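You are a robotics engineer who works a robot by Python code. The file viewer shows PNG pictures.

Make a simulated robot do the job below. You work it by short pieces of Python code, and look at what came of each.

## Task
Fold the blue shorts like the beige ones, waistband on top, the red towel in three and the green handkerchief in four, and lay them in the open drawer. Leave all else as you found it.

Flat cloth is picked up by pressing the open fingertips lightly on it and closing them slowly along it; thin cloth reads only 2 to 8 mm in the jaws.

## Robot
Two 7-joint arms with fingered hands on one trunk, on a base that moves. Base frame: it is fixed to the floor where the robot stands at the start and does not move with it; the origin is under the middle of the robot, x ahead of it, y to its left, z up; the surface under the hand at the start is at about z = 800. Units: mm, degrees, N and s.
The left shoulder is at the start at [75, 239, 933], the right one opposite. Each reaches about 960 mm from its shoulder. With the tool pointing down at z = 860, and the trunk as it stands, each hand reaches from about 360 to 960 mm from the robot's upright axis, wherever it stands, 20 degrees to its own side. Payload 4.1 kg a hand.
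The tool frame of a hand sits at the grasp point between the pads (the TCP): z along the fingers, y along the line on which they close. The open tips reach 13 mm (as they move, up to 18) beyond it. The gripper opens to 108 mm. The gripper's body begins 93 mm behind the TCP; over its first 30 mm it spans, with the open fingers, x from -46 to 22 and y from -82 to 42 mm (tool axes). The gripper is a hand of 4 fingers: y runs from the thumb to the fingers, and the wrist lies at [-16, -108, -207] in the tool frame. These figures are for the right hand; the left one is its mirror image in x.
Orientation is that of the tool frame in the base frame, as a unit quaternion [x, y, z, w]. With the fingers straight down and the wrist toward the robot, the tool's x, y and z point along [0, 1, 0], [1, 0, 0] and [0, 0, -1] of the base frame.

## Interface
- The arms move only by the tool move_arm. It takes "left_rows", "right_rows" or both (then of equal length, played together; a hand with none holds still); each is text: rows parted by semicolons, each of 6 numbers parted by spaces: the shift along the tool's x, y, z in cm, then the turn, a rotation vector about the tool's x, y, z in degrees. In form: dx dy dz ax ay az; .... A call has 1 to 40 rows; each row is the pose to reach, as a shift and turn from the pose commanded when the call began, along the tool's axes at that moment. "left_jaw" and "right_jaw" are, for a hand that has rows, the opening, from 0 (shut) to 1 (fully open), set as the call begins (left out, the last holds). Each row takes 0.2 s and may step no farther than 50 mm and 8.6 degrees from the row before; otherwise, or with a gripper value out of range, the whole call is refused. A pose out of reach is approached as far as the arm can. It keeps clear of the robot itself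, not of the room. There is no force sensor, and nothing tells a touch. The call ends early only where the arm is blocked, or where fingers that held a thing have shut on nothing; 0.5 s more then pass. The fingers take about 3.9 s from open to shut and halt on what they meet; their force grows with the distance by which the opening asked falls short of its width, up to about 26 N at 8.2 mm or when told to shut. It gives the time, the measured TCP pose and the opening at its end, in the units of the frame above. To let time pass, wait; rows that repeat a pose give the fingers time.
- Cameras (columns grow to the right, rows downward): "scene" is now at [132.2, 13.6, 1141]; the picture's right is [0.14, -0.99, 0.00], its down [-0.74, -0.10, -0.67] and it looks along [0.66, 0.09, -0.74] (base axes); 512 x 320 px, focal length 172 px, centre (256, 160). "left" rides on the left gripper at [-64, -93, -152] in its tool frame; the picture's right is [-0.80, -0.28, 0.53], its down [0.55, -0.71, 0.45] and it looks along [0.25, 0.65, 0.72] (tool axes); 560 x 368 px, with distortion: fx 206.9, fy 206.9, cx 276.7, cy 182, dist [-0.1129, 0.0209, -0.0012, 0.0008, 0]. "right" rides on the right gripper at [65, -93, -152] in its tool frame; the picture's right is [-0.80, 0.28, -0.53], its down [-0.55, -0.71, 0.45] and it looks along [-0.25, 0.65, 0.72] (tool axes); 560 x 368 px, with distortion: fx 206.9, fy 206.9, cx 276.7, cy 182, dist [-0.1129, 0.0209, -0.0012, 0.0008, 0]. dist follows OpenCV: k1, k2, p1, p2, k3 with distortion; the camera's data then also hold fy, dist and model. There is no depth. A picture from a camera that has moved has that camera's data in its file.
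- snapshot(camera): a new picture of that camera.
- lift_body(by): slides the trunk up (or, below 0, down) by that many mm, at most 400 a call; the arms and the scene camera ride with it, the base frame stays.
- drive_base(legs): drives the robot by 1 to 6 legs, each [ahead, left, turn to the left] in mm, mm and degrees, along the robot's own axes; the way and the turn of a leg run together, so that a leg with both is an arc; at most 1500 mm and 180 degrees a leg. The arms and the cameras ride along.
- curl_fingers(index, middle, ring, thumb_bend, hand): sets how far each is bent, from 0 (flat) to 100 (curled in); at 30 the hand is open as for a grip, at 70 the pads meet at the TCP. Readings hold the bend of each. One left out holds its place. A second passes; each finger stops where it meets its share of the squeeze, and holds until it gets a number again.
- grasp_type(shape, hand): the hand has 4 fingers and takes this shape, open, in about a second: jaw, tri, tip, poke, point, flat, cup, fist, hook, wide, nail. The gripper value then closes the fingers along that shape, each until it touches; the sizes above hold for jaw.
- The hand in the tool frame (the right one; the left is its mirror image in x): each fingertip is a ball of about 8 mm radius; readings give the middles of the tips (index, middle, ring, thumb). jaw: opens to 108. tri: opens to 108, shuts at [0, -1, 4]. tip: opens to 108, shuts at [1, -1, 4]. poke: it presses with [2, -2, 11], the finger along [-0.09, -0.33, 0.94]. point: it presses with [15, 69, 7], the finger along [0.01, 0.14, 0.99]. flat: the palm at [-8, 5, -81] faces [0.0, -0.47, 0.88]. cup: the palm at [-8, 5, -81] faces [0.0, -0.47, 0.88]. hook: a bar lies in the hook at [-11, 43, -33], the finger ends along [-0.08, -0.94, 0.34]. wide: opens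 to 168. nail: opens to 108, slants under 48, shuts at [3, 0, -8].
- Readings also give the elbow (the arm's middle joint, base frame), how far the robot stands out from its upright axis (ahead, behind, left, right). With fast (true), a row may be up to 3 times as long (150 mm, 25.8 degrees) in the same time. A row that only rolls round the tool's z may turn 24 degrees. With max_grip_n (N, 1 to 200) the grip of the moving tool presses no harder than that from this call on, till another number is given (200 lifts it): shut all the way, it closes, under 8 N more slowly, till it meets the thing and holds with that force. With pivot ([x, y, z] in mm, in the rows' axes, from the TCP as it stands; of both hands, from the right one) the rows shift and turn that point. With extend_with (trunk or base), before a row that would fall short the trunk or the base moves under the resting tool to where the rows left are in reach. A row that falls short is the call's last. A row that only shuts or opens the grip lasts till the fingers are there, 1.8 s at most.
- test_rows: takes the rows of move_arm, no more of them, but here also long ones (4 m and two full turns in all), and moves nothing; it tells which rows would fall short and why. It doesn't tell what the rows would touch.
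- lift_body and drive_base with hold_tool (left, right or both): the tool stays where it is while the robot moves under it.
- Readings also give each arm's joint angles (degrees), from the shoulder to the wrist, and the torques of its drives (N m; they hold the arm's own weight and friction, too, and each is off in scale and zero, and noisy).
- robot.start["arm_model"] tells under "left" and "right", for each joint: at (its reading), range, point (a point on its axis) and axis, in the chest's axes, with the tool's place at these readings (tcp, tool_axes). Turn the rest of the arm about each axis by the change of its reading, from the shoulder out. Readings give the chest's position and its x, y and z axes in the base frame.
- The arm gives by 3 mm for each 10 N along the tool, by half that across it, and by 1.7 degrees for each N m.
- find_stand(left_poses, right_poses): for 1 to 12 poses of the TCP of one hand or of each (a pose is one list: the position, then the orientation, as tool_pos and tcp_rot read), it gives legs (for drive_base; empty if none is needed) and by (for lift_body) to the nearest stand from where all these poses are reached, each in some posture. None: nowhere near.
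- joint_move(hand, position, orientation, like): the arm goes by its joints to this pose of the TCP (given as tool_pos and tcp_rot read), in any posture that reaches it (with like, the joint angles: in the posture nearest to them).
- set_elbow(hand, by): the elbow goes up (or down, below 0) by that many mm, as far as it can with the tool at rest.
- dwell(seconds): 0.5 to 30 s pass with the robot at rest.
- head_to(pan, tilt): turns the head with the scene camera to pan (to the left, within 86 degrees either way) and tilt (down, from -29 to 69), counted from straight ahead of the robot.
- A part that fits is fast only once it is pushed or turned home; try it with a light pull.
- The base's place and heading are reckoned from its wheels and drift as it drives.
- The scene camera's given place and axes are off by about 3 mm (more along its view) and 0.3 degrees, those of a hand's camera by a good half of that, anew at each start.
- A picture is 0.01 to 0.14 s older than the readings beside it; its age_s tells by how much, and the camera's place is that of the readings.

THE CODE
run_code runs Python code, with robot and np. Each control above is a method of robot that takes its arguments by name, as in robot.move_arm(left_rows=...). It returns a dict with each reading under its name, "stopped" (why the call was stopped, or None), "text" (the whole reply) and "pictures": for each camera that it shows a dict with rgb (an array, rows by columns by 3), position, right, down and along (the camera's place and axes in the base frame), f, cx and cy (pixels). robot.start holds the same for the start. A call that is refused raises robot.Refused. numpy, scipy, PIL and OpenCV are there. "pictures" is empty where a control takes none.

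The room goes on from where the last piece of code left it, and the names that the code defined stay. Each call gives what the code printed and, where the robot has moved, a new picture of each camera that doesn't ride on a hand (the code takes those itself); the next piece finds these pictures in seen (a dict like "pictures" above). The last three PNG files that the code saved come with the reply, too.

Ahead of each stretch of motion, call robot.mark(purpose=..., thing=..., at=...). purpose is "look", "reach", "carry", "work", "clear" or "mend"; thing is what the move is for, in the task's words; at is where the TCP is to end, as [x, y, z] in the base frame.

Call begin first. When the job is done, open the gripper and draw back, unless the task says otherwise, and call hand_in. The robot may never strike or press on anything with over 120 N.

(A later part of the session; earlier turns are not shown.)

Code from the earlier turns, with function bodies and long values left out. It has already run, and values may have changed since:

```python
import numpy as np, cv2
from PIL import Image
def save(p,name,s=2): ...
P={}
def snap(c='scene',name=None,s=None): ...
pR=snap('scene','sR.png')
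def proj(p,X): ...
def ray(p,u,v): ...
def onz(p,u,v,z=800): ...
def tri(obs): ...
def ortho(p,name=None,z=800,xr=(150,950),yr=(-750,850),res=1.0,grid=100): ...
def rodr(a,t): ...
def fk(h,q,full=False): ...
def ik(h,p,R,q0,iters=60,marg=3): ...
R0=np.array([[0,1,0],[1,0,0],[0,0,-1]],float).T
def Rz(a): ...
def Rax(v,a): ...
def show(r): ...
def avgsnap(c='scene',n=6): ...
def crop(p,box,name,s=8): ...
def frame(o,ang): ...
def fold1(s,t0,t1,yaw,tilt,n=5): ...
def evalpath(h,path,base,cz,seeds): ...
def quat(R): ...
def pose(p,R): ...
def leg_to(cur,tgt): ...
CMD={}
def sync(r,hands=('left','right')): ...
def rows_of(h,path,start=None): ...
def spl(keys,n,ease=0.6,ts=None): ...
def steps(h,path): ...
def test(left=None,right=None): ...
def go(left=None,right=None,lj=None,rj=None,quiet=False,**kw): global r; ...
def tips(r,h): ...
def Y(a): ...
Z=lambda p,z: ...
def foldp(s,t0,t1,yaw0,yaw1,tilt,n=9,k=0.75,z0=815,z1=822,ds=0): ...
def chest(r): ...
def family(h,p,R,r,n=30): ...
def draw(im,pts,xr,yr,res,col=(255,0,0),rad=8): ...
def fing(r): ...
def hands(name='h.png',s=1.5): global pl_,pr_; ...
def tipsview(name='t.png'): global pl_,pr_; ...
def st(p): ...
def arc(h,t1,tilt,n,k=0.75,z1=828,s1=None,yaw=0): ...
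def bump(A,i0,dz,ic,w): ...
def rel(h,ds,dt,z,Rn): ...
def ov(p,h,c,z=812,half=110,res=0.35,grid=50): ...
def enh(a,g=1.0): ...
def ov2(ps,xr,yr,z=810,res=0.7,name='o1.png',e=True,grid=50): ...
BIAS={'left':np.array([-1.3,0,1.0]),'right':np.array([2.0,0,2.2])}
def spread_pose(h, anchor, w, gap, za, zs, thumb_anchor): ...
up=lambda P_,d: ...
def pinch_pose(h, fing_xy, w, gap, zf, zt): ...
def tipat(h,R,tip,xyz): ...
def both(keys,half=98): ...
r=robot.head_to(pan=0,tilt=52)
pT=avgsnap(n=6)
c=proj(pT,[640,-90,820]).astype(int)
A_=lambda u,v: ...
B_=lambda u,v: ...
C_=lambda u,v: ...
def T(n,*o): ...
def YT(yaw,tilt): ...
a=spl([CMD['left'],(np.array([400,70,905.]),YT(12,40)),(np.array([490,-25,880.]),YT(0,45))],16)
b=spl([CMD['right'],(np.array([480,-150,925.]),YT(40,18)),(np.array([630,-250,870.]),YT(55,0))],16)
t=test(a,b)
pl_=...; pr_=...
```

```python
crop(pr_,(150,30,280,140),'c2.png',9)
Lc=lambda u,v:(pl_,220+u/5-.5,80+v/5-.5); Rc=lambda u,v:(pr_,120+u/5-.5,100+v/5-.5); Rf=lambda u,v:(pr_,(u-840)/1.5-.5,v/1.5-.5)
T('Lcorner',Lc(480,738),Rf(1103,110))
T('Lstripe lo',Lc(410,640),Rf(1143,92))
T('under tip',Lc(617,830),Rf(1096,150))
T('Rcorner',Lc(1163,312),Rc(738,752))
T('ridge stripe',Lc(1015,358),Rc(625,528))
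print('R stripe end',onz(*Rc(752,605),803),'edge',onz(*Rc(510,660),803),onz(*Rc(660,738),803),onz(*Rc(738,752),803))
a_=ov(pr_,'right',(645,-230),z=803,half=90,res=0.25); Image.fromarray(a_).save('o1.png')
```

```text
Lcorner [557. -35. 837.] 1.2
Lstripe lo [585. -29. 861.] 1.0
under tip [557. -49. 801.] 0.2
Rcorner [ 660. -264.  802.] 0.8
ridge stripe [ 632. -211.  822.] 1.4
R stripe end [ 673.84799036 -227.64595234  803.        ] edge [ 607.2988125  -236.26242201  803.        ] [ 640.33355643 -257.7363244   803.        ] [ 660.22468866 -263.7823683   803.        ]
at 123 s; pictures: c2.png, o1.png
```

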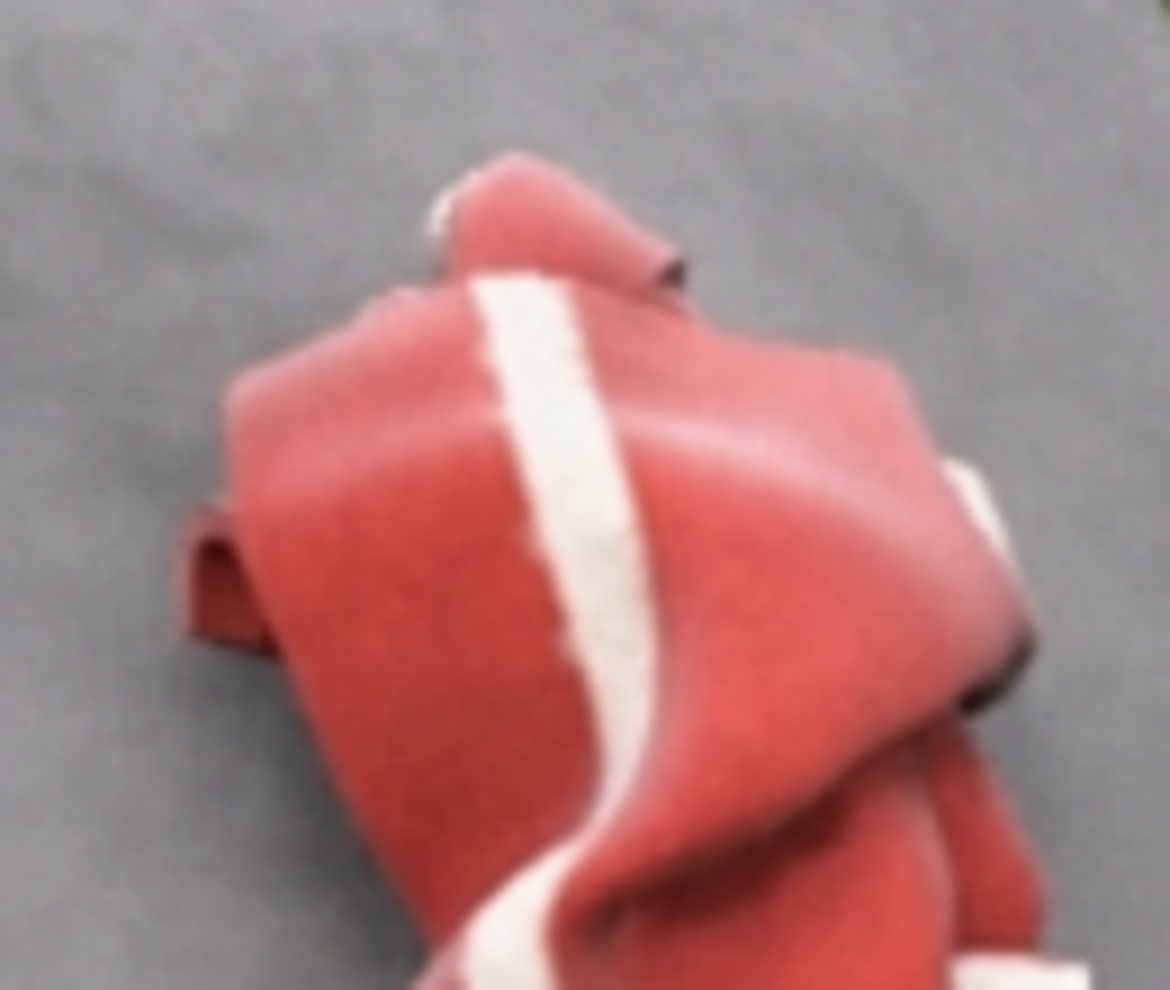

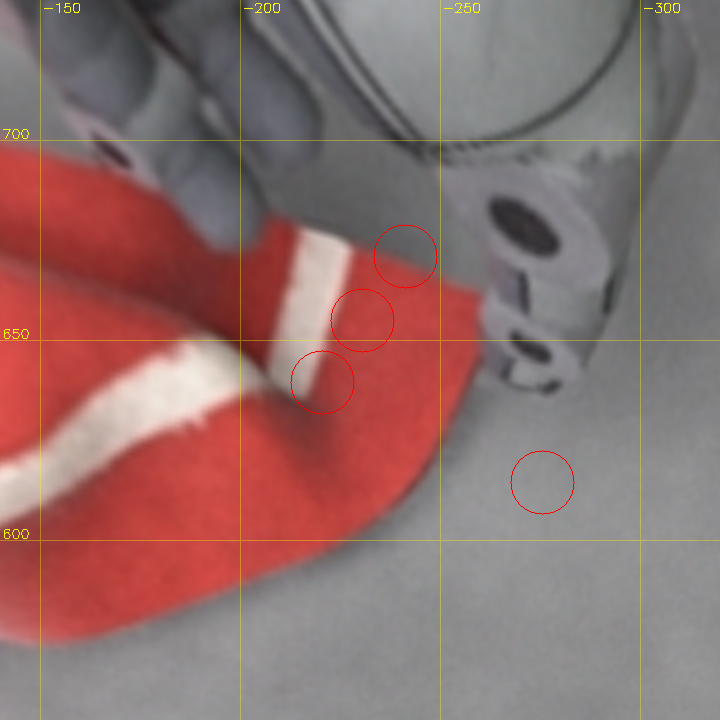

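```python
off=np.array([2,-14,0.])
def sh(o): q=dict(o[0]); q['position']=q['position']+off; return (q,o[1],o[2])
T('under stripe',Lc(640,745),sh(C_(608,603)))
T('under stripe top',Lc(605,700),sh(C_(555,570)))
T('roll top',Lc(565,752),sh(C_(545,630)),(pr_,150+212/9-.5,30+535/9-.5))
T('edge',Lc(610,635),sh(C_(590,520)))
im=np.array(Image.fromarray(pl_['rgb']).crop((280,160,400,280)).resize((1080,1080),Image.BICUBIC))
for X,col in [((566,-66,824),(0,255,0)),((566,-76,824),(0,255,255)),((560,-60,830),(255,255,0))]:
    u=(proj(pl_,X)+.5-[280,160])*9; rad=8*207/np.linalg.norm(np.array(X)-pl_['position'])*9
    cv2.circle(im,tuple(int(x) for x in u),int(rad),col,2)
Image.fromarray(im).save('c1.png')
```

```text
under stripe [581. -61. 805.] 1.1
under stripe top [583. -60. 820.] 1.2
roll top [558. -50. 823.] 1.3
edge [559. -72. 843.] 1.3
at 123 s; pictures: c1.png
```

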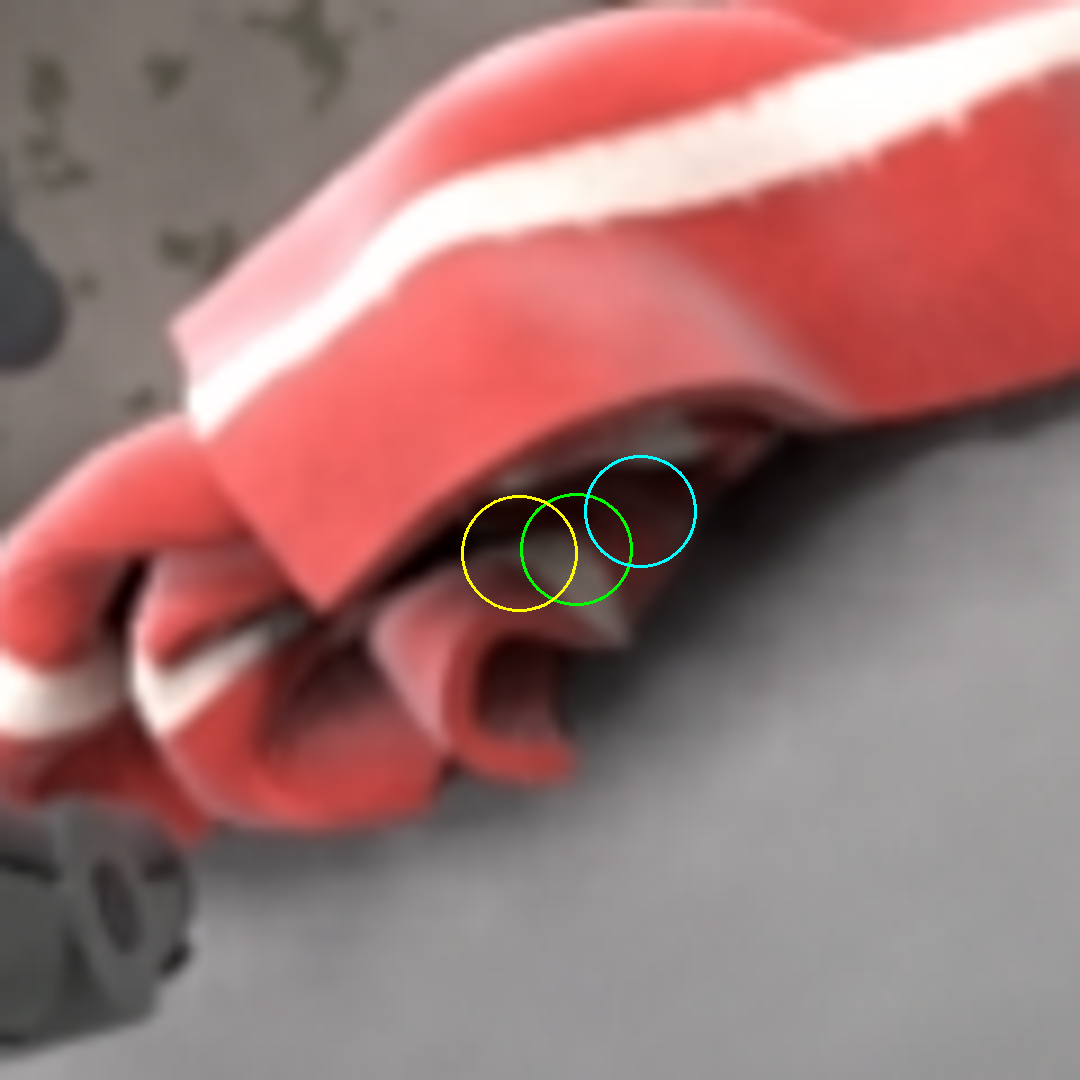

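```python
BIAS['left']=np.array([0.7,0.5,0.3]); BIAS['right']=np.array([0.5,0.3,0.3])
Rl=YT(0,52)
def at_tip(h,R,tip,xyz): return (np.array(xyz,float)-R@np.array(tip,float)-BIAS[h],R)
th=[2.7,-32,3.2]
kl=[CMD['left']]+[at_tip('left',Rl,th,x) for x in [(525,-60,830),(545,-64,827),(566,-64,827)]]
a=spl(kl,12,ease=0.6)
Rr_=Y(69); gR=np.array([650.5,-238.8,811.])
b=spl([CMD['right'],(gR+[0,0,25],Rr_),(gR,Rr_)],12,ease=0.8)
t=test(a,b)
if t['text'].startswith('every'):
    robot.mark(purpose="reach",thing="red towel",at=[float(x) for x in a[-1][0]])
    go(a,b,rj=30/108); fing(r); tipsview('t0.png')
    print(np.round(tips(r,'left')))
    hands()
```

```text
L step [11.8  1.3]
R step [8.8 2.2]
every row is in reach
left fingertips at the last pose, as now bent (base frame): [[606.0, -76.0, 876.0], [606.0, -57.0, 877.0], [603.0, -40.0, 879.0], [566.0, -64.0, 827.0]]
right fingertips at the last pose, as now bent (base frame): [[653.0, -208.0, 808.0], [670.0, -214.0, 808.0], [688.0, -220.0, 812.0], [642.0, -267.0, 809.0]]
left pos [558.8, -69.4, 871.3] err [-23.7  -2.2  17.4] [-0.4 -0.6 -0.2] gap 47.7 q [14.7, 6.7, -54.1, 83.9, -76.5, -52.7, 94.5]
right pos [650.0, -238.1, 832.3] err [-0.5  0.7 21.3] [ 0.2 -0.2 -0.1] gap 31.0 q [80.6, 49.6, -128.9, 74.5, 14.2, 22.6, 69.8]
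STOPPED stopped in row 11 (left hand): the arm was blocked; the commanded pose is now the measured one
left [[-9.3, 31.9, 4.7], [11.0, 31.4, 3.7], [26.8, 31.6, 0.5], [2.8, -32.0, 3.5]] [52.0, 52.0, 52.0, 53.0] [885.8 885.9 887.9 835.7] [15.43, -6.54, 2.85, 13.58, -0.92, -0.12, 0.05]
right [[8.5, 23.2, 4.8], [-9.5, 23.6, 4.4], [-28.8, 24.5, -0.3], [-1.2, -22.4, 3.3]] [58.0, 59.0, 59.0, 58.0] [819.6 820.  824.7 820.9] [22.18, 6.52, 3.95, -2.66, 0.83, 0.46, -0.09]
[[582. -79. 894.]
 [581. -58. 894.]
 [579. -42. 896.]
 [542. -67. 844.]]
at 126 s; pictures: scene, t0.png, h.png
```

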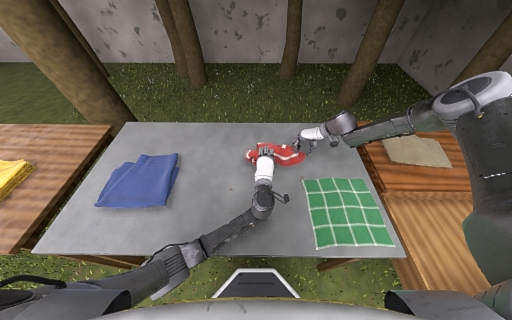

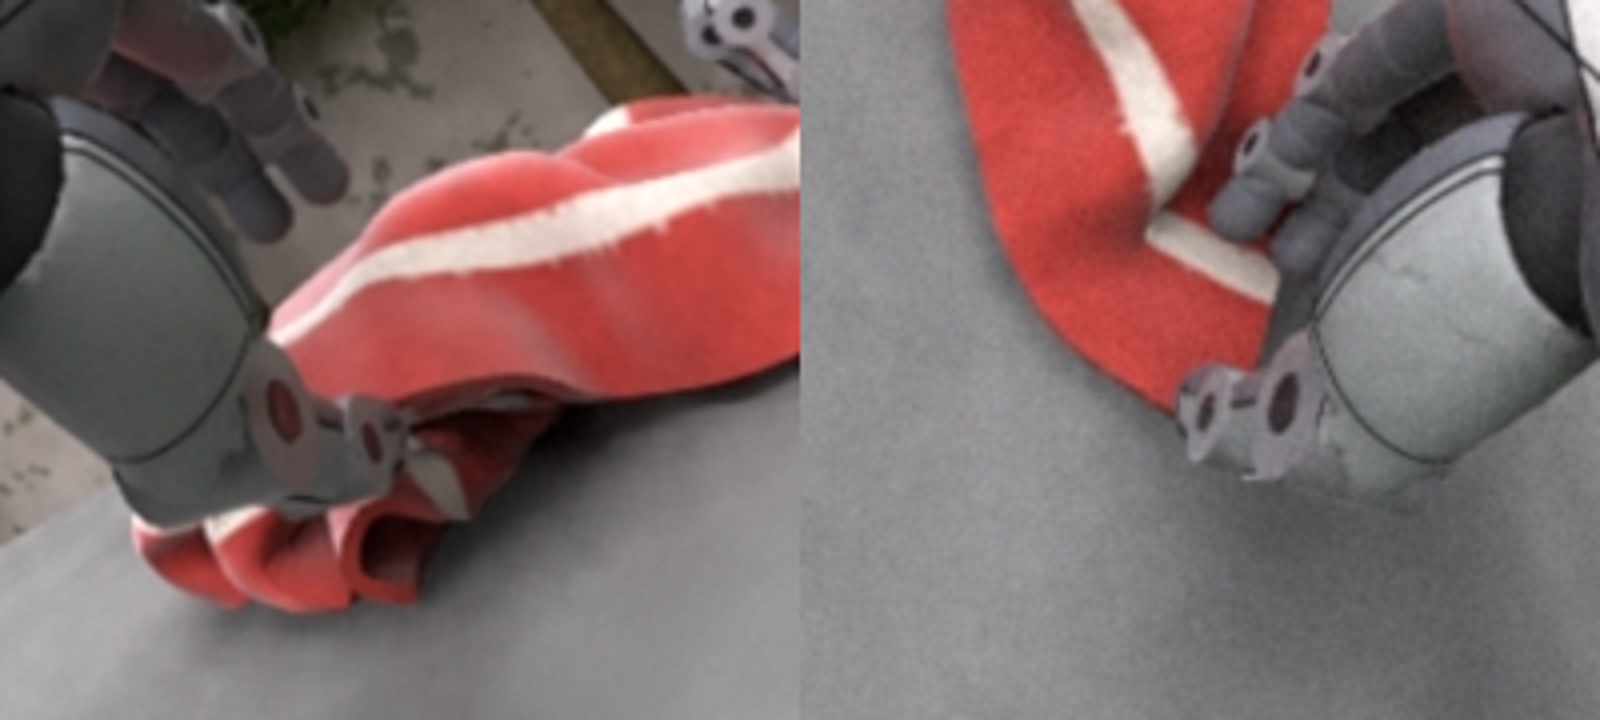

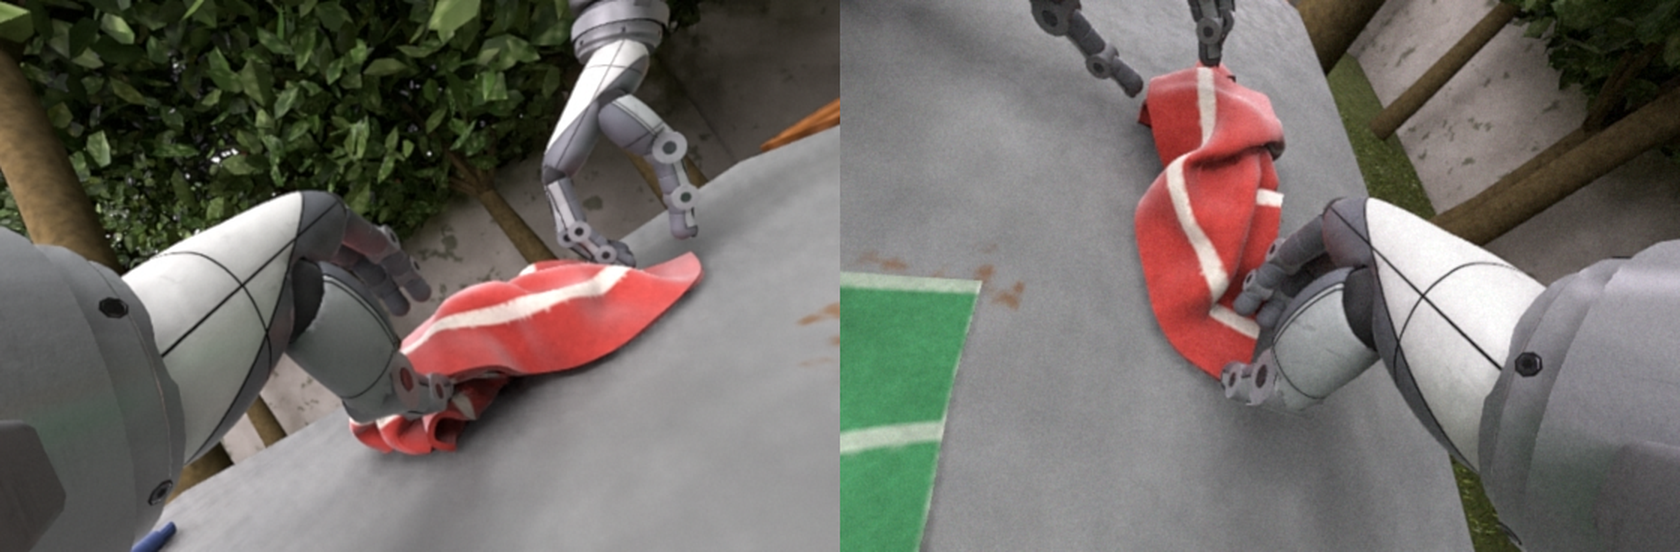

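```python
def armpts(h,r,q=None):
    o,C=chest(r); pp,RR,pts,axs=fk(h,np.array(r[h+'_joint angles']) if q is None else q,True)
    return pts@C.T+o, axs@C.T
pts,axs=armpts('left',r); print(np.round(pts)); print(np.round(axs,2)); print(r['left_elbow']); print(r['text'][:400])
save(snap('scene'),'s.png',3)
save(pr_,'r.png',2)
```

```text
[[  10.  113. 1265.]
 [  11.  186. 1266.]
 [  39.  201. 1155.]
 [ 123.  209.  899.]
 [ 192.  131.  862.]
 [ 327.  -53.  913.]
 [ 382.  -53.  912.]]
[[ 0.06 -0.95 -0.3 ]
 [ 0.97 -0.02  0.24]
 [-0.24 -0.12  0.96]
 [-0.78 -0.57 -0.27]
 [-0.6   0.8   0.06]
 [-0.01  0.07 -1.  ]
 [-1.    0.01  0.01]]
[122.0, 210.0, 898.0]
clock: 126.0
left_tool_pos: [558.8, -69.4, 871.3]
left_tcp_rot: [0.634, 0.634, 0.31, 0.316]
left_finger_gap: 47.7
left_shape: jaw
left_bend: [52.0, 52.0, 52.0, 53.0]
left_fingertips: [[-9.3, 31.9, 4.7], [11.0, 31.4, 3.7], [26.8, 31.6, 0.5], [2.8, -32.0, 3.5]]
left_joint angles: [14.7, 6.7, -54.1, 83.9, -76.5, -52.7, 94.5]
left_joint torques: [15.43, -6.54, 2.85, 13.58, -0.92, -0.12, 0.05]
left_elb
at 126 s; pictures: s.png, r.png
```

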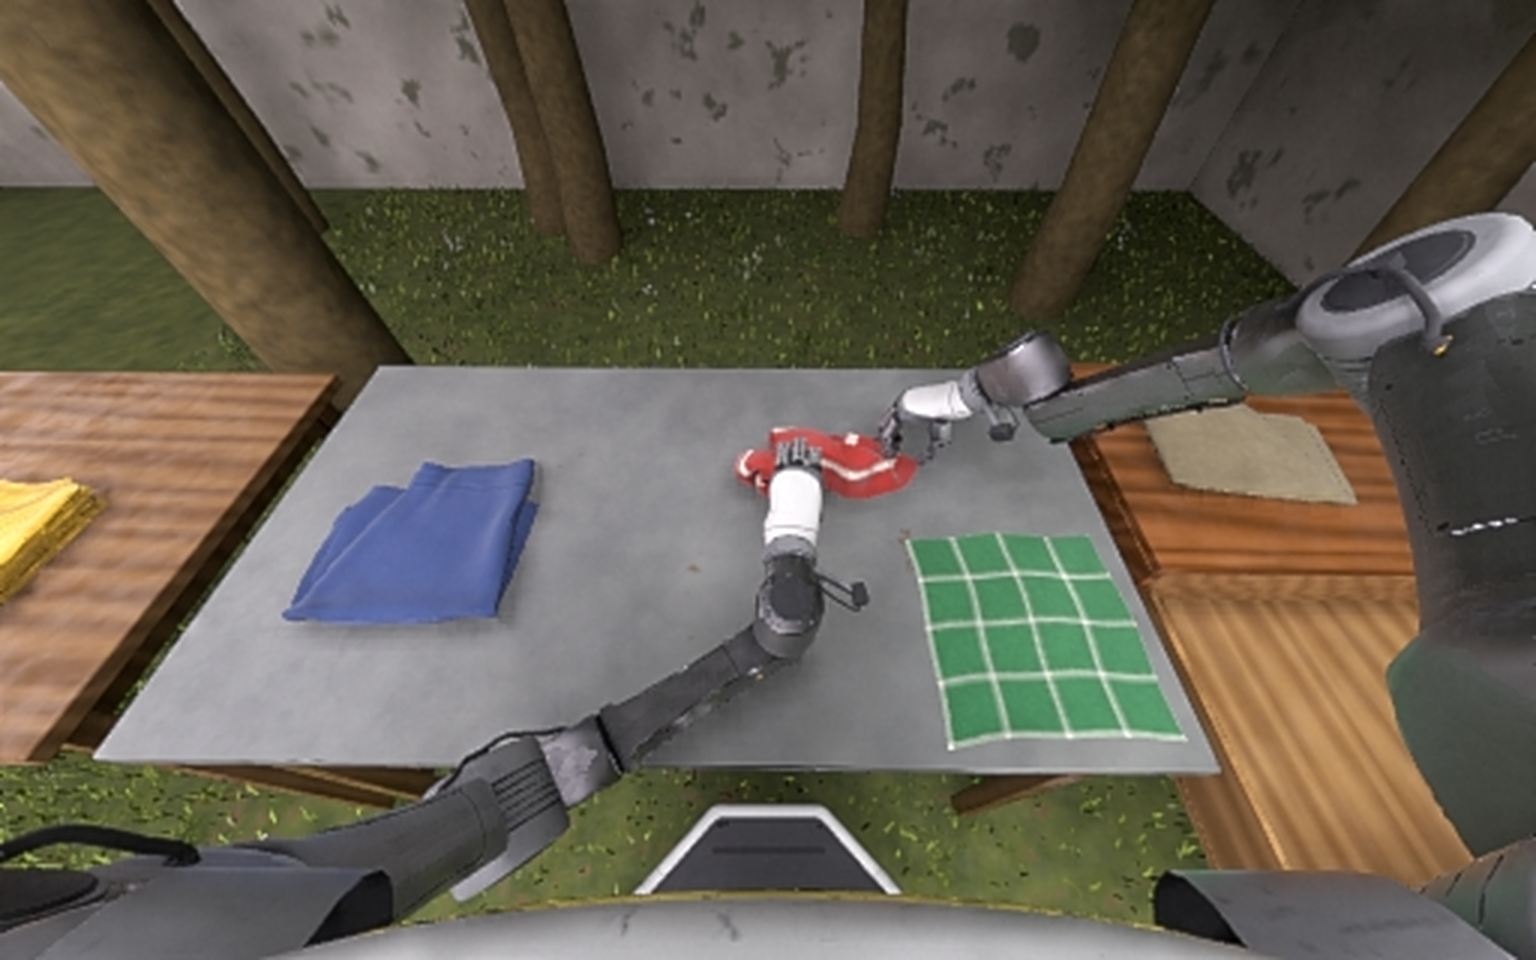

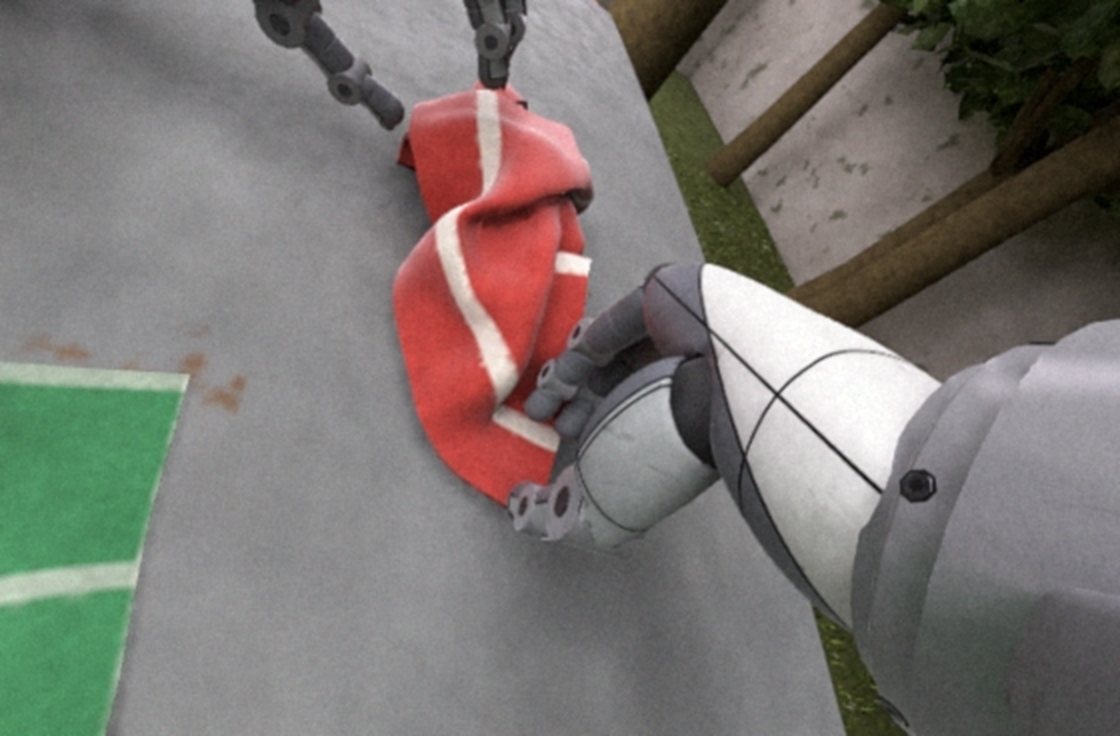

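```python
def clear(h,q,r,ztab=800):
    pts,axs=armpts(h,r,q)
    # forearm axis end = closest point of joint-5 axis to joint-6 axis
    a5,a6=axs[4],axs[5]; A=np.array([a5,-a6]).T; t_=np.linalg.lstsq(A,pts[5]-pts[4],rcond=None)[0]; fe=pts[4]+t_[0]*a5
    items={'elbow':(pts[3],75),'fore0':(pts[4],50),'fore1':(fe,48),'wrist':(pts[5],50),'w7':(pts[6],42)}
    return {k:round(float(v[0][2]-v[1]-ztab)) for k,v in items.items()}
print(clear('left',np.array(r['left_joint angles']),r))
for tl in (52,45):
    P_,R_=at_tip('left',YT(0,tl),th,(566,-64,827))
    print(tl)
    for q,e in family('left',P_,R_,r,40): print(np.round(q),np.round(e),clear('left',q,r))
```

```text
{'elbow': 24, 'fore0': 12, 'fore1': 0, 'wrist': 63, 'w7': 70}
52
[   3.   -7.  -28.  100.  117.   30. -126.] [ 118.  174. -375.] {'elbow': 14, 'fore0': 38, 'fore1': 101, 'wrist': 46, 'w7': 53}
[   3.   -7.  -28.  100.  118.   30. -126.] [ 117.  173. -375.] {'elbow': 14, 'fore0': 38, 'fore1': 101, 'wrist': 46, 'w7': 53}
[   3.   -8.  -27.  100.  118.   29. -126.] [ 115.  171. -374.] {'elbow': 14, 'fore0': 38, 'fore1': 101, 'wrist': 46, 'w7': 53}
[   5.   -7.  -31.   77. -100.  -31.   98.] [ 130.  171. -372.] {'elbow': 16, 'fore0': 1, 'fore1': -17, 'wrist': 46, 'w7': 53}
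[   5.   -8.  -31.   77. -100.  -30.   98.] [ 129.  170. -372.] {'elbow': 16, 'fore0': 1, 'fore1': -17, 'wrist': 46, 'w7': 53}
[   5.   -8.  -31.   77. -100.  -30.   98.] [ 129.  170. -372.] {'elbow': 16, 'fore0': 1, 'fore1': -17, 'wrist': 46, 'w7': 53}
[   5.   -8.  -31.   77. -100.  -30.   98.] [ 129.  170. -372.] {'elbow': 16, 'fore0': 1, 'fore1': -17, 'wrist': 46, 'w7': 53}
[   5.   -8.  -31.   77. -100.  -30.   98.] [ 129.  170. -372.] {'elbow': 16, 'fore0': 1, 'fore1': -17, 'wrist': 46, 'w7': 53}
[   5.   -8.  -31.   77. -101.  -30.   98.] [ 128.  169. -372.] {'elbow': 16, 'fore0': 1, 'fore1': -17, 'wrist': 46, 'w7': 53}
[   5.   -8.  -31.   77. -101.  -30.   98.] [ 128.  169. -372.] {'elbow': 16, 'fore0': 1, 'fore1': -17, 'wrist': 46, 'w7': 53}
[   5.   -8.  -31.   77. -101.  -30.   98.] [ 128.  169. -372.] {'elbow': 16, 'fore0': 1, 'fore1': -17, 'wrist': 46, 'w7': 53}
[   5.   -8.  -31.   77. -101.  -30.   98.] [ 128.  169. -372.] {'elbow': 16, 'fore0': 1, 'fore1': -17, 'wrist': 46, 'w7': 53}
[   5.   -8.  -30.   77. -101.  -30.   98.] [ 127.  168. -372.] {'elbow': 16, 'fore0': 1, 'fore1': -17, 'wrist': 46, 'w7': 53}
[ 43.  18. -90.  81. -48. -80. 114.] [ 342.  293. -270.] {'elbow': 118, 'fore0': 79, 'fore1': -11, 'wrist': 46, 'w7': 53}
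[ 45.  19. -79.  98. 137.  83. -85.] [ 359.  299. -252.] {'elbow': 136, 'fore0': 130, 'fore1': 113, 'wrist': 46, 'w7': 53}
[ 45.  19. -79.  98. 137.  83. -85.] [ 359.  299. -251.] {'elbow': 137, 'fore0': 131, 'fore1': 113, 'wrist': 46, 'w7': 53}
[ 45.  19. -79.  98. 137.  83. -85.] [ 360.  299. -251.] {'elbow': 137, 'fore0': 131, 'fore1': 113, 'wrist': 46, 'w7': 53}
[ 45.  19. -79.  98. 137.  84. -85.] [ 361.  298. -250.] {'elbow': 138, 'fore0': 132, 'fore1': 113, 'wrist': 46, 'w7': 53}
[  61.   16. -115.   84.  -27.  -94.  132.] [ 415.  260. -184.] {'elbow': 203, 'fore0': 146, 'fore1': -1, 'wrist': 46, 'w7': 53}
[  62.   16. -117.   85.  -26.  -95.  133.] [ 419.  257. -179.] {'elbow': 209, 'fore0': 150, 'fore1': 0, 'wrist': 46, 'w7': 53}
45
[   6.   -6.  -27.  101.  132.   36. -138.] [ 134.  179. -373.] {'elbow': 16, 'fore0': 44, 'fore1': 117, 'wrist': 71, 'w7': 72}
[   5.   -8.  -25.  100.  133.   34. -140.] [ 128.  171. -372.] {'elbow': 16, 'fore0': 44, 'fore1': 115, 'wrist': 71, 'w7': 72}
[  6.  -9. -32.  79. -81. -32.  79.] [ 133.  159. -369.] {'elbow': 19, 'fore0': 11, 'fore1': 10, 'wrist': 71, 'w7': 72}
[  6.  -9. -32.  79. -81. -32.  79.] [ 132.  158. -369.] {'elbow': 19, 'fore0': 11, 'fore1': 10, 'wrist': 71, 'w7': 72}
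[  6.  -9. -32.  79. -81. -32.  79.] [ 132.  158. -369.] {'elbow': 19, 'fore0': 11, 'fore1': 10, 'wrist': 71, 'w7': 72}
[  6. -10. -32.  79. -81. -32.  79.] [ 131.  156. -369.] {'elbow': 19, 'fore0': 11, 'fore1': 10, 'wrist': 71, 'w7': 71}
[  6. -10. -32.  79. -81. -32.  79.] [ 131.  156. -369.] {'elbow': 19, 'fore0': 11, 'fore1': 10, 'wrist': 71, 'w7': 71}
[  6. -10. -32.  79. -81. -32.  79.] [ 131.  156. -369.] {'elbow': 19, 'fore0': 11, 'fore1': 10, 'wrist': 71, 'w7': 71}
[  6. -10. -32.  79. -81. -32.  79.] [ 130.  154. -369.] {'elbow': 20, 'fore0': 11, 'fore1': 10, 'wrist': 71, 'w7': 71}
[  6. -10. -32.  79. -81. -32.  79.] [ 130.  154. -369.] {'elbow': 20, 'fore0': 11, 'fore1': 10, 'wrist': 71, 'w7': 71}
[  6. -10. -31.  79. -82. -31.  79.] [ 130.  154. -369.] {'elbow': 20, 'fore0': 11, 'fore1': 10, 'wrist': 71, 'w7': 71}
[  6. -10. -31.  79. -82. -31.  79.] [ 130.  154. -369.] {'elbow': 20, 'fore0': 11, 'fore1': 10, 'wrist': 71, 'w7': 71}
[  15.    5.  -39.  101.  132.   50. -122.] [ 193.  242. -363.] {'elbow': 26, 'fore0': 55, 'fore1': 128, 'wrist': 71, 'w7': 71}
[  15.    5.  -39.  101.  132.   50. -122.] [ 193.  242. -363.] {'elbow': 26, 'fore0': 55, 'fore1': 128, 'wrist': 71, 'w7': 71}
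[  15.    5.  -39.  101.  132.   50. -122.] [ 193.  243. -363.] {'elbow': 26, 'fore0': 55, 'fore1': 128, 'wrist': 71, 'w7': 71}
[  15.    5.  -39.  101.  132.   50. -122.] [ 193.  243. -363.] {'elbow': 26, 'fore0': 55, 'fore1': 128, 'wrist': 71, 'w7': 71}
[  15.    5.  -40.  101.  132.   51. -122.] [ 194.  243. -363.] {'elbow': 26, 'fore0': 55, 'fore1': 128, 'wrist': 71, 'w7': 71}
[ 45.  19. -90.  85. -39. -79. 111.] [ 352.  297. -259.] {'elbow': 129, 'fore0': 95, 'fore1': 13, 'wrist': 72, 'w7': 72}
[  65.   18. -116.   89.  -19.  -91.  132.] [ 428.  262. -161.] {'elbow': 227, 'fore0': 170, 'fore1': 25, 'wrist': 71, 'w7': 72}
[  72.   15. -124.   90.  -12.  -94.  140.] [ 445.  235. -125.] {'elbow': 262, 'fore0': 198, 'fore1': 32, 'wrist': 72, 'w7': 72}
at 126 s; pictures: none, as the robot has not moved
```

```python
robot.mark(purpose="mend",thing="red towel",at=[585,-67,850])
Rl=YT(0,40)
go(spl([CMD['left'],at_tip('left',Rl,th,(536,-66,842))],4))
r=robot.set_elbow(hand='left',by=200); print(r['stopped'],r['left_elbow'],r['left_joint angles'],r['left_tool_pos']); print(clear('left',np.array(r['left_joint angles']),r))
def simclear(h,path,r,every=1):
    o,C=chest(r); q=np.array(r[h+'_joint angles']); worst={}
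    for p_,R_ in path[::every]+[path[-1]]:
        q,e=ik(h,C.T@(p_-o),C.T@R_,q,iters=30)
        for k,v in clear(h,q,r).items(): worst[k]=min(worst.get(k,1e9),v)
    return worst
kl=[CMD['left']]+[at_tip('left',Rl,th,x) for x in [(545,-65,826),(567,-65,825)]]
a=spl(kl,7,ease=0.6); b=spl([CMD['right'],(gR,Rr_)],7,ease=0.8)
print(simclear('left',a,r),simclear('right',b,r))
```

```text
left pos [557.9, -69.7, 864.2] err [ 0.1 -0.5 -0.5] [-0.2  0.3 -0.4] gap 47.7 q [15.4, 4.9, -53.5, 90.1, -56.1, -56.6, 75.8]
None [363.0, 249.0, 1104.0] [64.5, 20.0, -112.2, 97.6, -16.8, -93.8, 126.4] [558.2, -68.4, 864.3]
{'elbow': 229, 'fore0': 180, 'fore1': 56, 'wrist': 105, 'w7': 101}
{'elbow': 161, 'fore0': 123, 'fore1': 31, 'wrist': 87, 'w7': 82} {'elbow': 322, 'fore0': 281, 'fore1': 131, 'wrist': 168, 'w7': 132}
at 129 s; pictures: scene
```

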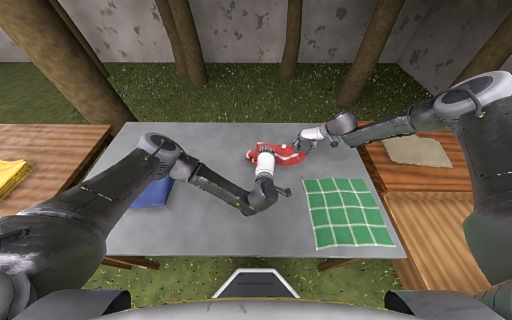

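```python
th2=[5,-45.5,2.8]
kl=[CMD['left'],at_tip('left',Rl,th2,(540,-65,827)),at_tip('left',Rl,th2,(567,-65,826))]
a=spl(kl,10,ease=0.5,ts=[0,0.55,1]); b=spl([CMD['right'],(gR,Rr_)],10,ease=0.8)
robot.mark(purpose="reach",thing="red towel",at=[float(x) for x in a[-1][0]])
go(a,b,lj=0.7); fing(r); tipsview('t0.png'); print(np.round(tips(r,'left')),clear('left',np.array(r['left_joint angles']),r))
crop(pr_,(150,0,300,110),'c2.png',8)
```

```text
left pos [599.1, -70.6, 857.1] err [-0.3 -0.1  0. ] [-0.1  0.2  0. ] gap 75.5 q [65.3, 19.1, -111.1, 90.1, -15.6, -86.6, 127.2]
right pos [651.7, -237.3, 814.1] err [1.2 1.5 3.1] [ 0.4  0.2 -0.1] gap 25.3 q [78.3, 48.0, -128.2, 71.7, 14.8, 23.5, 68.9]
left [[-9.3, 45.1, 5.1], [9.5, 44.8, 3.8], [27.8, 44.7, 0.5], [4.1, -45.2, 3.0]] [42.0, 42.0, 42.0, 43.0] [874.1 874.8 877.3 817.9] [25.18, 2.81, 8.85, 4.67, -1.01, -1.09, 0.03]
right [[7.5, 18.1, 3.7], [-9.6, 19.4, 2.6], [-27.7, 14.9, 0.4], [-0.2, -17.1, 2.0]] [63.0, 62.0, 65.0, 62.0] [802.5 803.6 805.6 804. ] [17.64, 7.29, 0.74, -1.67, 0.17, -0.39, -0.2]
[[637. -80. 882.]
 [636. -61. 883.]
 [634. -43. 885.]
 [566. -67. 826.]] {'elbow': 234, 'fore0': 183, 'fore1': 50, 'wrist': 99, 'w7': 94}
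at 133 s; pictures: scene, t0.png, c2.png
```

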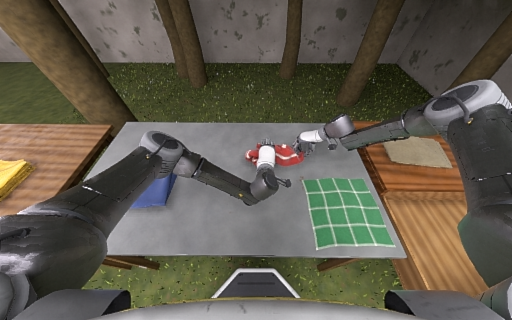

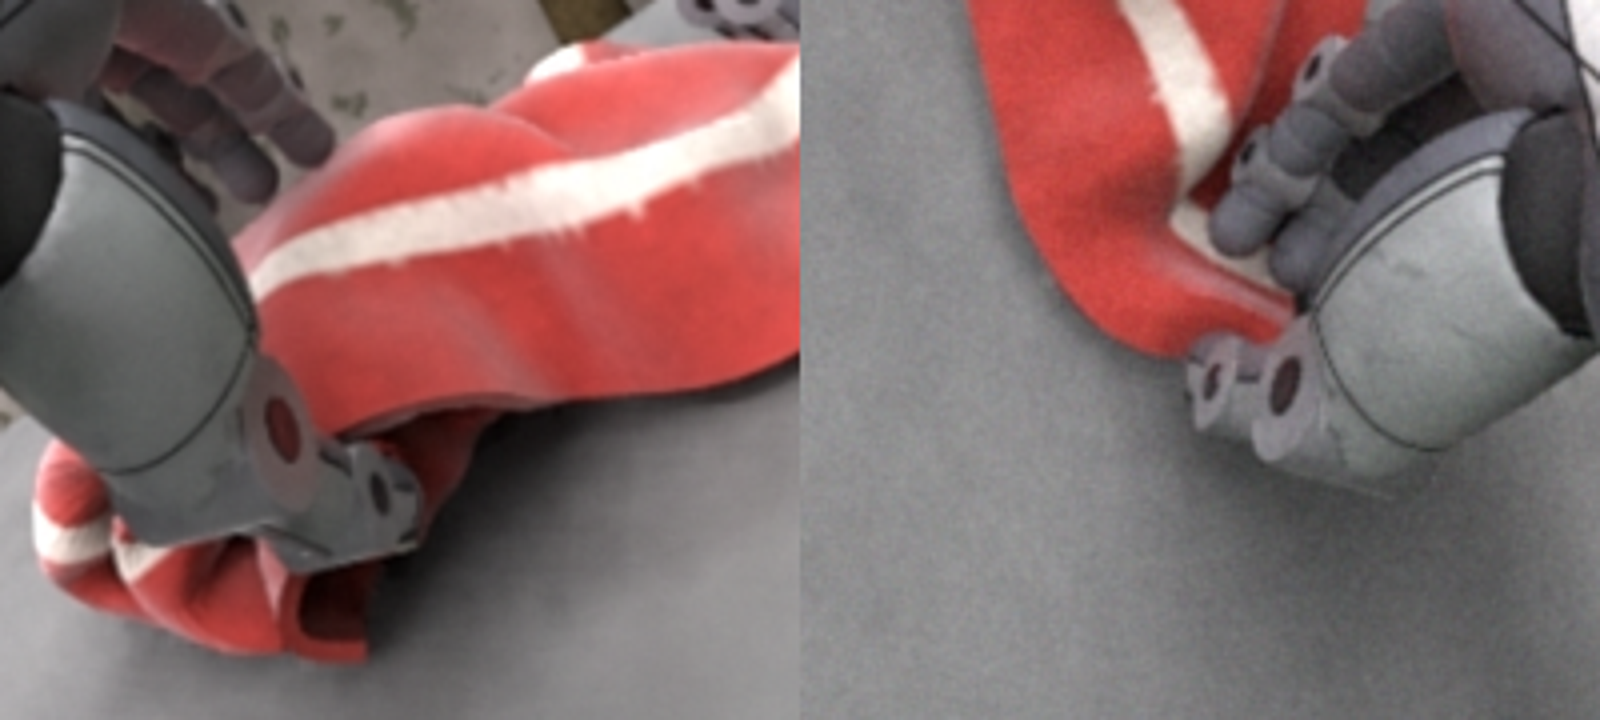

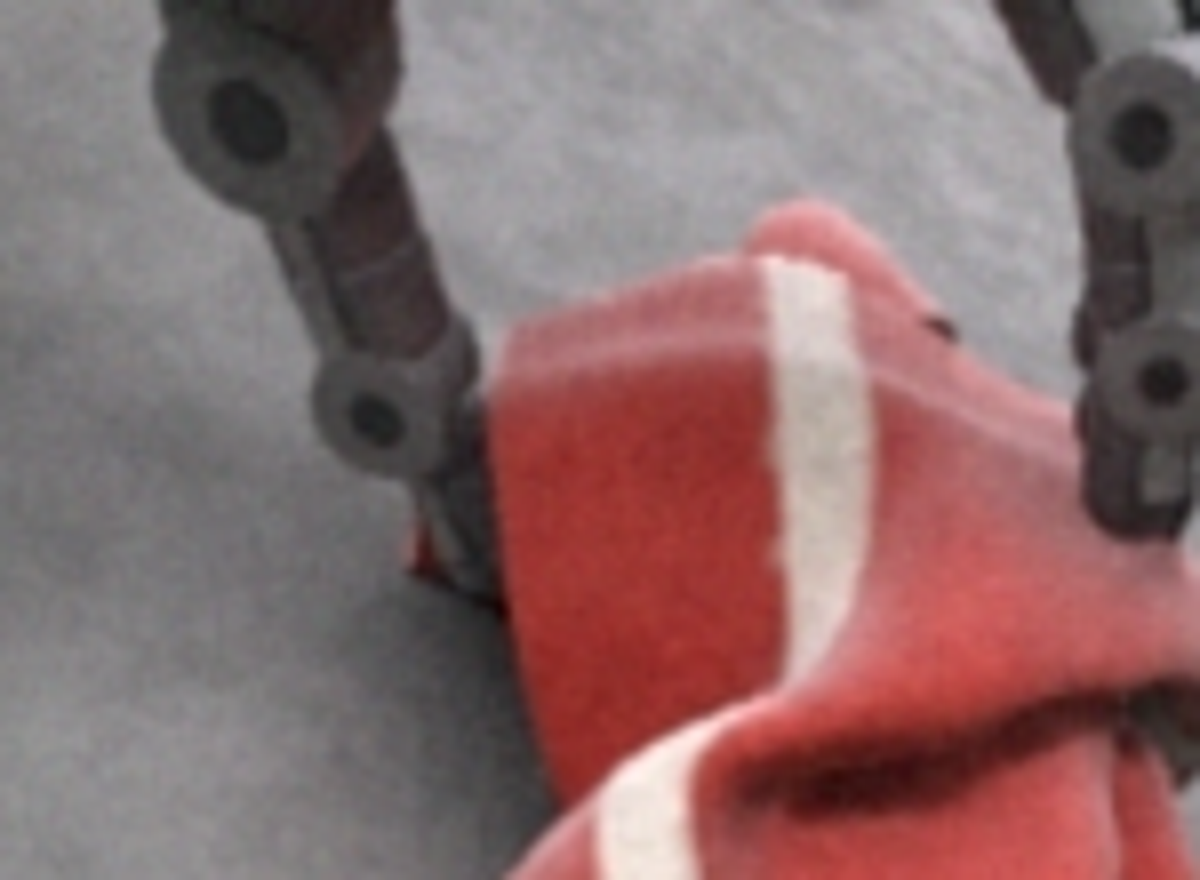

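```python
a=[]
for i in range(14):
    g=max(0,76-5.5*(i+1)); k=min(1,(i+1)/7); k=0.5-0.5*np.cos(np.pi*k)
    a.append(at_tip('left',YT(0,40+15*k),[1+4*g/76,-(g/2+8),3],np.array([567,-65,826])+k*np.array([4,5,32])))
a+=[a[-1]]*2
b=[(gR+[0,0,0.5],Rr_)]*len(a)
print(simclear('left',a,r),steps('left',a))
robot.mark(purpose="work",thing="red towel",at=[float(x) for x in a[-1][0]])
go(a,b,lj=0,rj=0); fing(r); tipsview('t0.png'); hands()
```

```text
{'elbow': 93, 'fore0': 60, 'fore1': -13, 'wrist': 46, 'w7': 56} (np.float64(7.063266946084351), np.float64(3.337814009344709))
left pos [572.7, -61.9, 865.9] err [ 0.3 -0.4 -0.1] [ 0.1 -0.1 -0.3] gap 0.0 q [62.2, 16.7, -117.2, 86.8, -28.8, -98.7, 132.1]
right pos [651.7, -237.9, 814.7] err [1.2 0.9 3.2] [ 0.2  0.2 -0.2] gap 4.5 q [78.6, 48.0, -128.4, 71.8, 14.8, 23.4, 69.1]
left [[-9.7, 2.2, 4.5], [7.0, 3.8, 6.5], [26.9, -0.4, 0.0], [-0.5, -10.7, 3.3]] [70.0, 70.0, 72.0, 70.0] [857.1 857.3 857.6 847.2] [24.49, 2.96, 8.09, 5.21, -0.88, -1.18, 0.07]
right [[8.9, 10.9, 4.1], [-10.1, 9.0, 4.1], [-27.2, 5.4, 0.0], [1.4, -2.8, -0.1]] [68.0, 70.0, 71.0, 69.0] [802.7 802.6 806.6 806.8] [17.76, 5.96, 0.56, -1.46, 0.24, -0.1, -0.15]
at 136 s; pictures: scene, t0.png, h.png
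```

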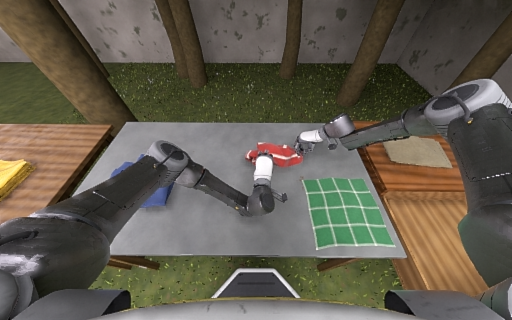

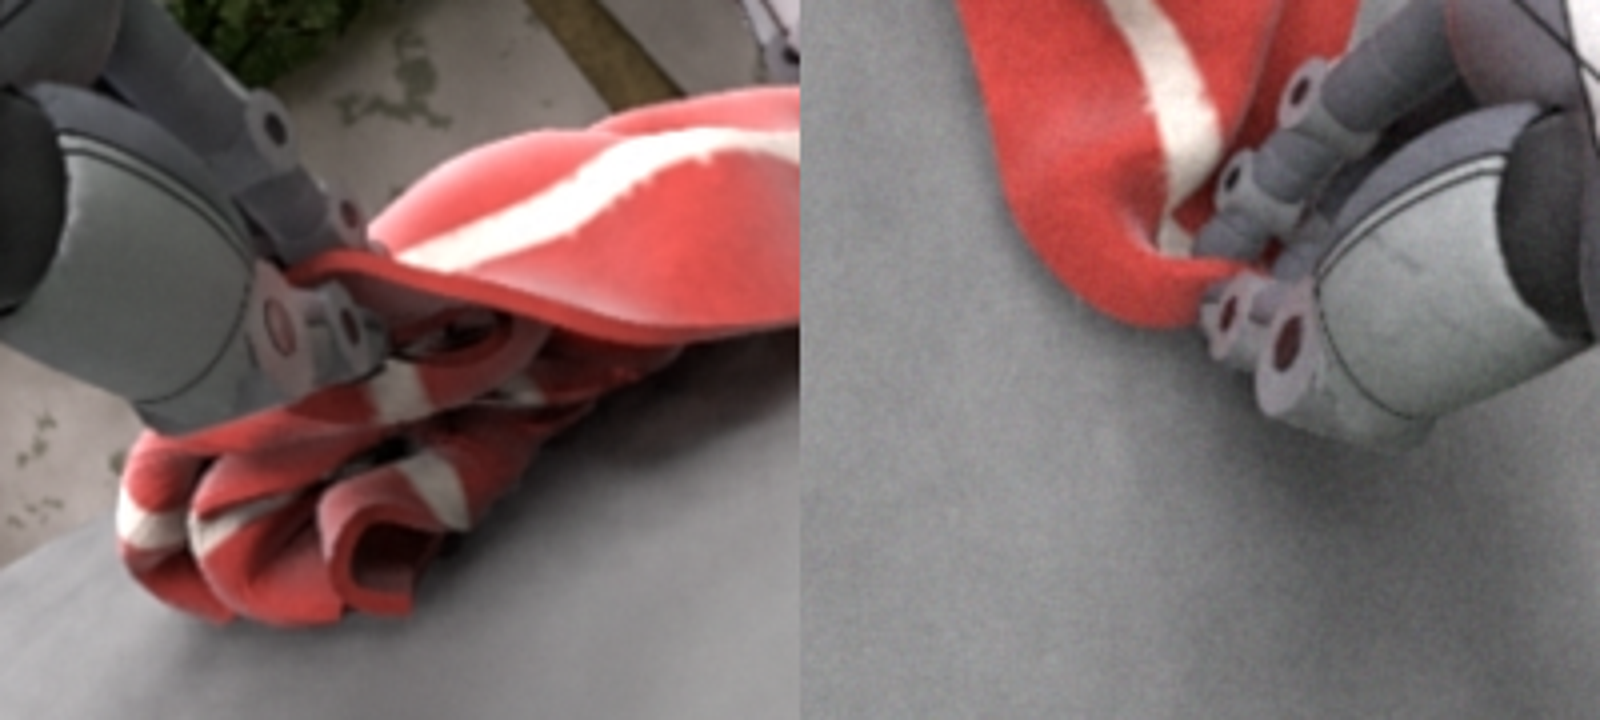

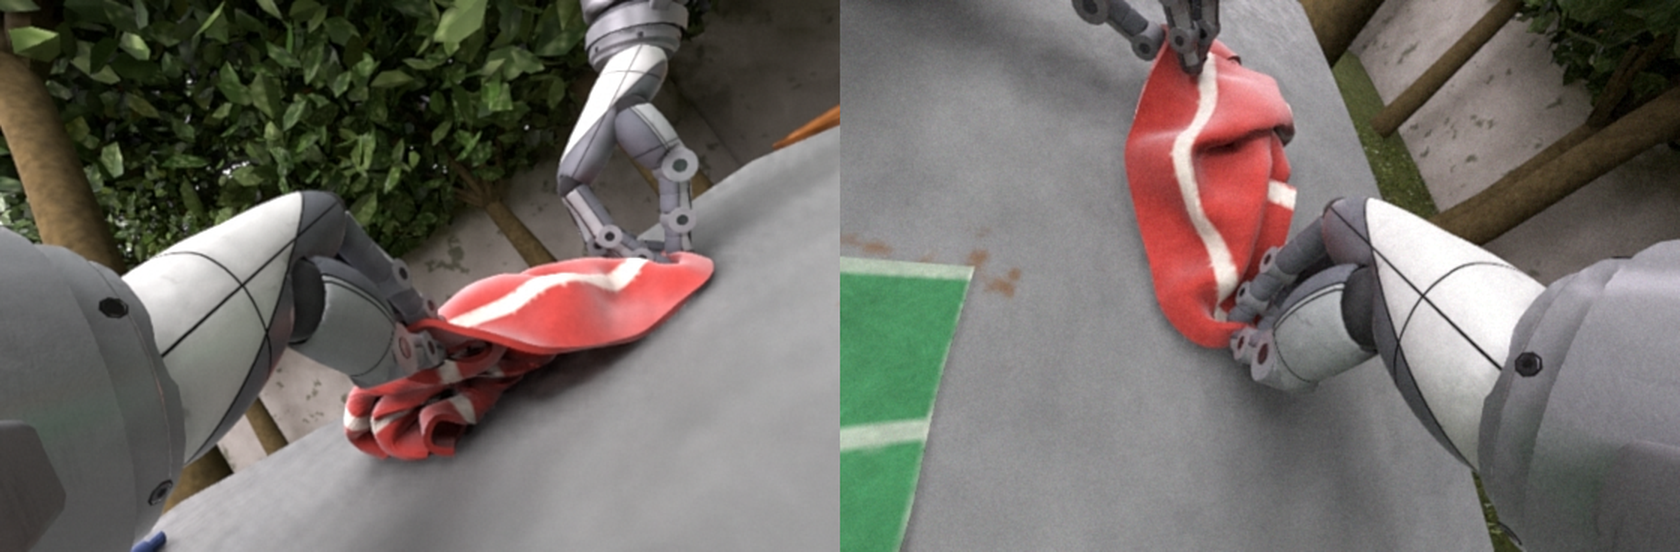

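```python
print(clear('left',np.array(r['left_joint angles']),r))
robot.mark(purpose="work",thing="red towel",at=[600,-200,900])
a=spl([CMD['left'],(np.array([572,-45,925.]),YT(0,45))],8); b=spl([CMD['right'],(gR+[-2,0,30],Rr_),(np.array([625,-240,890.]),YT(45,10))],8)
go(a,b); fing(r); tipsview('t0.png'); hands()
```

```text
{'elbow': 209, 'fore0': 150, 'fore1': 1, 'wrist': 47, 'w7': 57}
left pos [572.7, -45.9, 924.5] err [ 0.7 -0.9 -0.5] [-0.1 -0.1 -0.2] gap 0.0 q [68.2, 25.1, -111.4, 103.7, -19.6, -96.2, 125.0]
right pos [625.2, -240.5, 888.9] err [ 0.2 -0.5 -1.1] [-0.   0.3 -0.2] gap 3.5 q [68.0, 65.7, -103.9, 99.9, 12.1, -8.2, 75.0]
left [[-9.7, 2.2, 4.5], [10.6, 3.9, 5.5], [26.9, -0.4, 0.0], [-0.7, -11.2, 4.6]] [70.0, 71.0, 72.0, 70.0] [914.9 915.4 916.2 905.3] [24.44, 4.2, 8.69, 4.7, -1.09, -1.15, 0.03]
right [[8.9, 10.9, 4.1], [-10.0, 10.4, 3.3], [-27.5, 3.5, 0.3], [1.6, -3.3, 0.8]] [68.0, 68.0, 71.0, 70.0] [878.7 879.4 881.1 879.6] [18.47, 8.01, 6.62, 0.72, 0.06, 0.4, -0.09]
at 139 s; pictures: scene, t0.png, h.png
```

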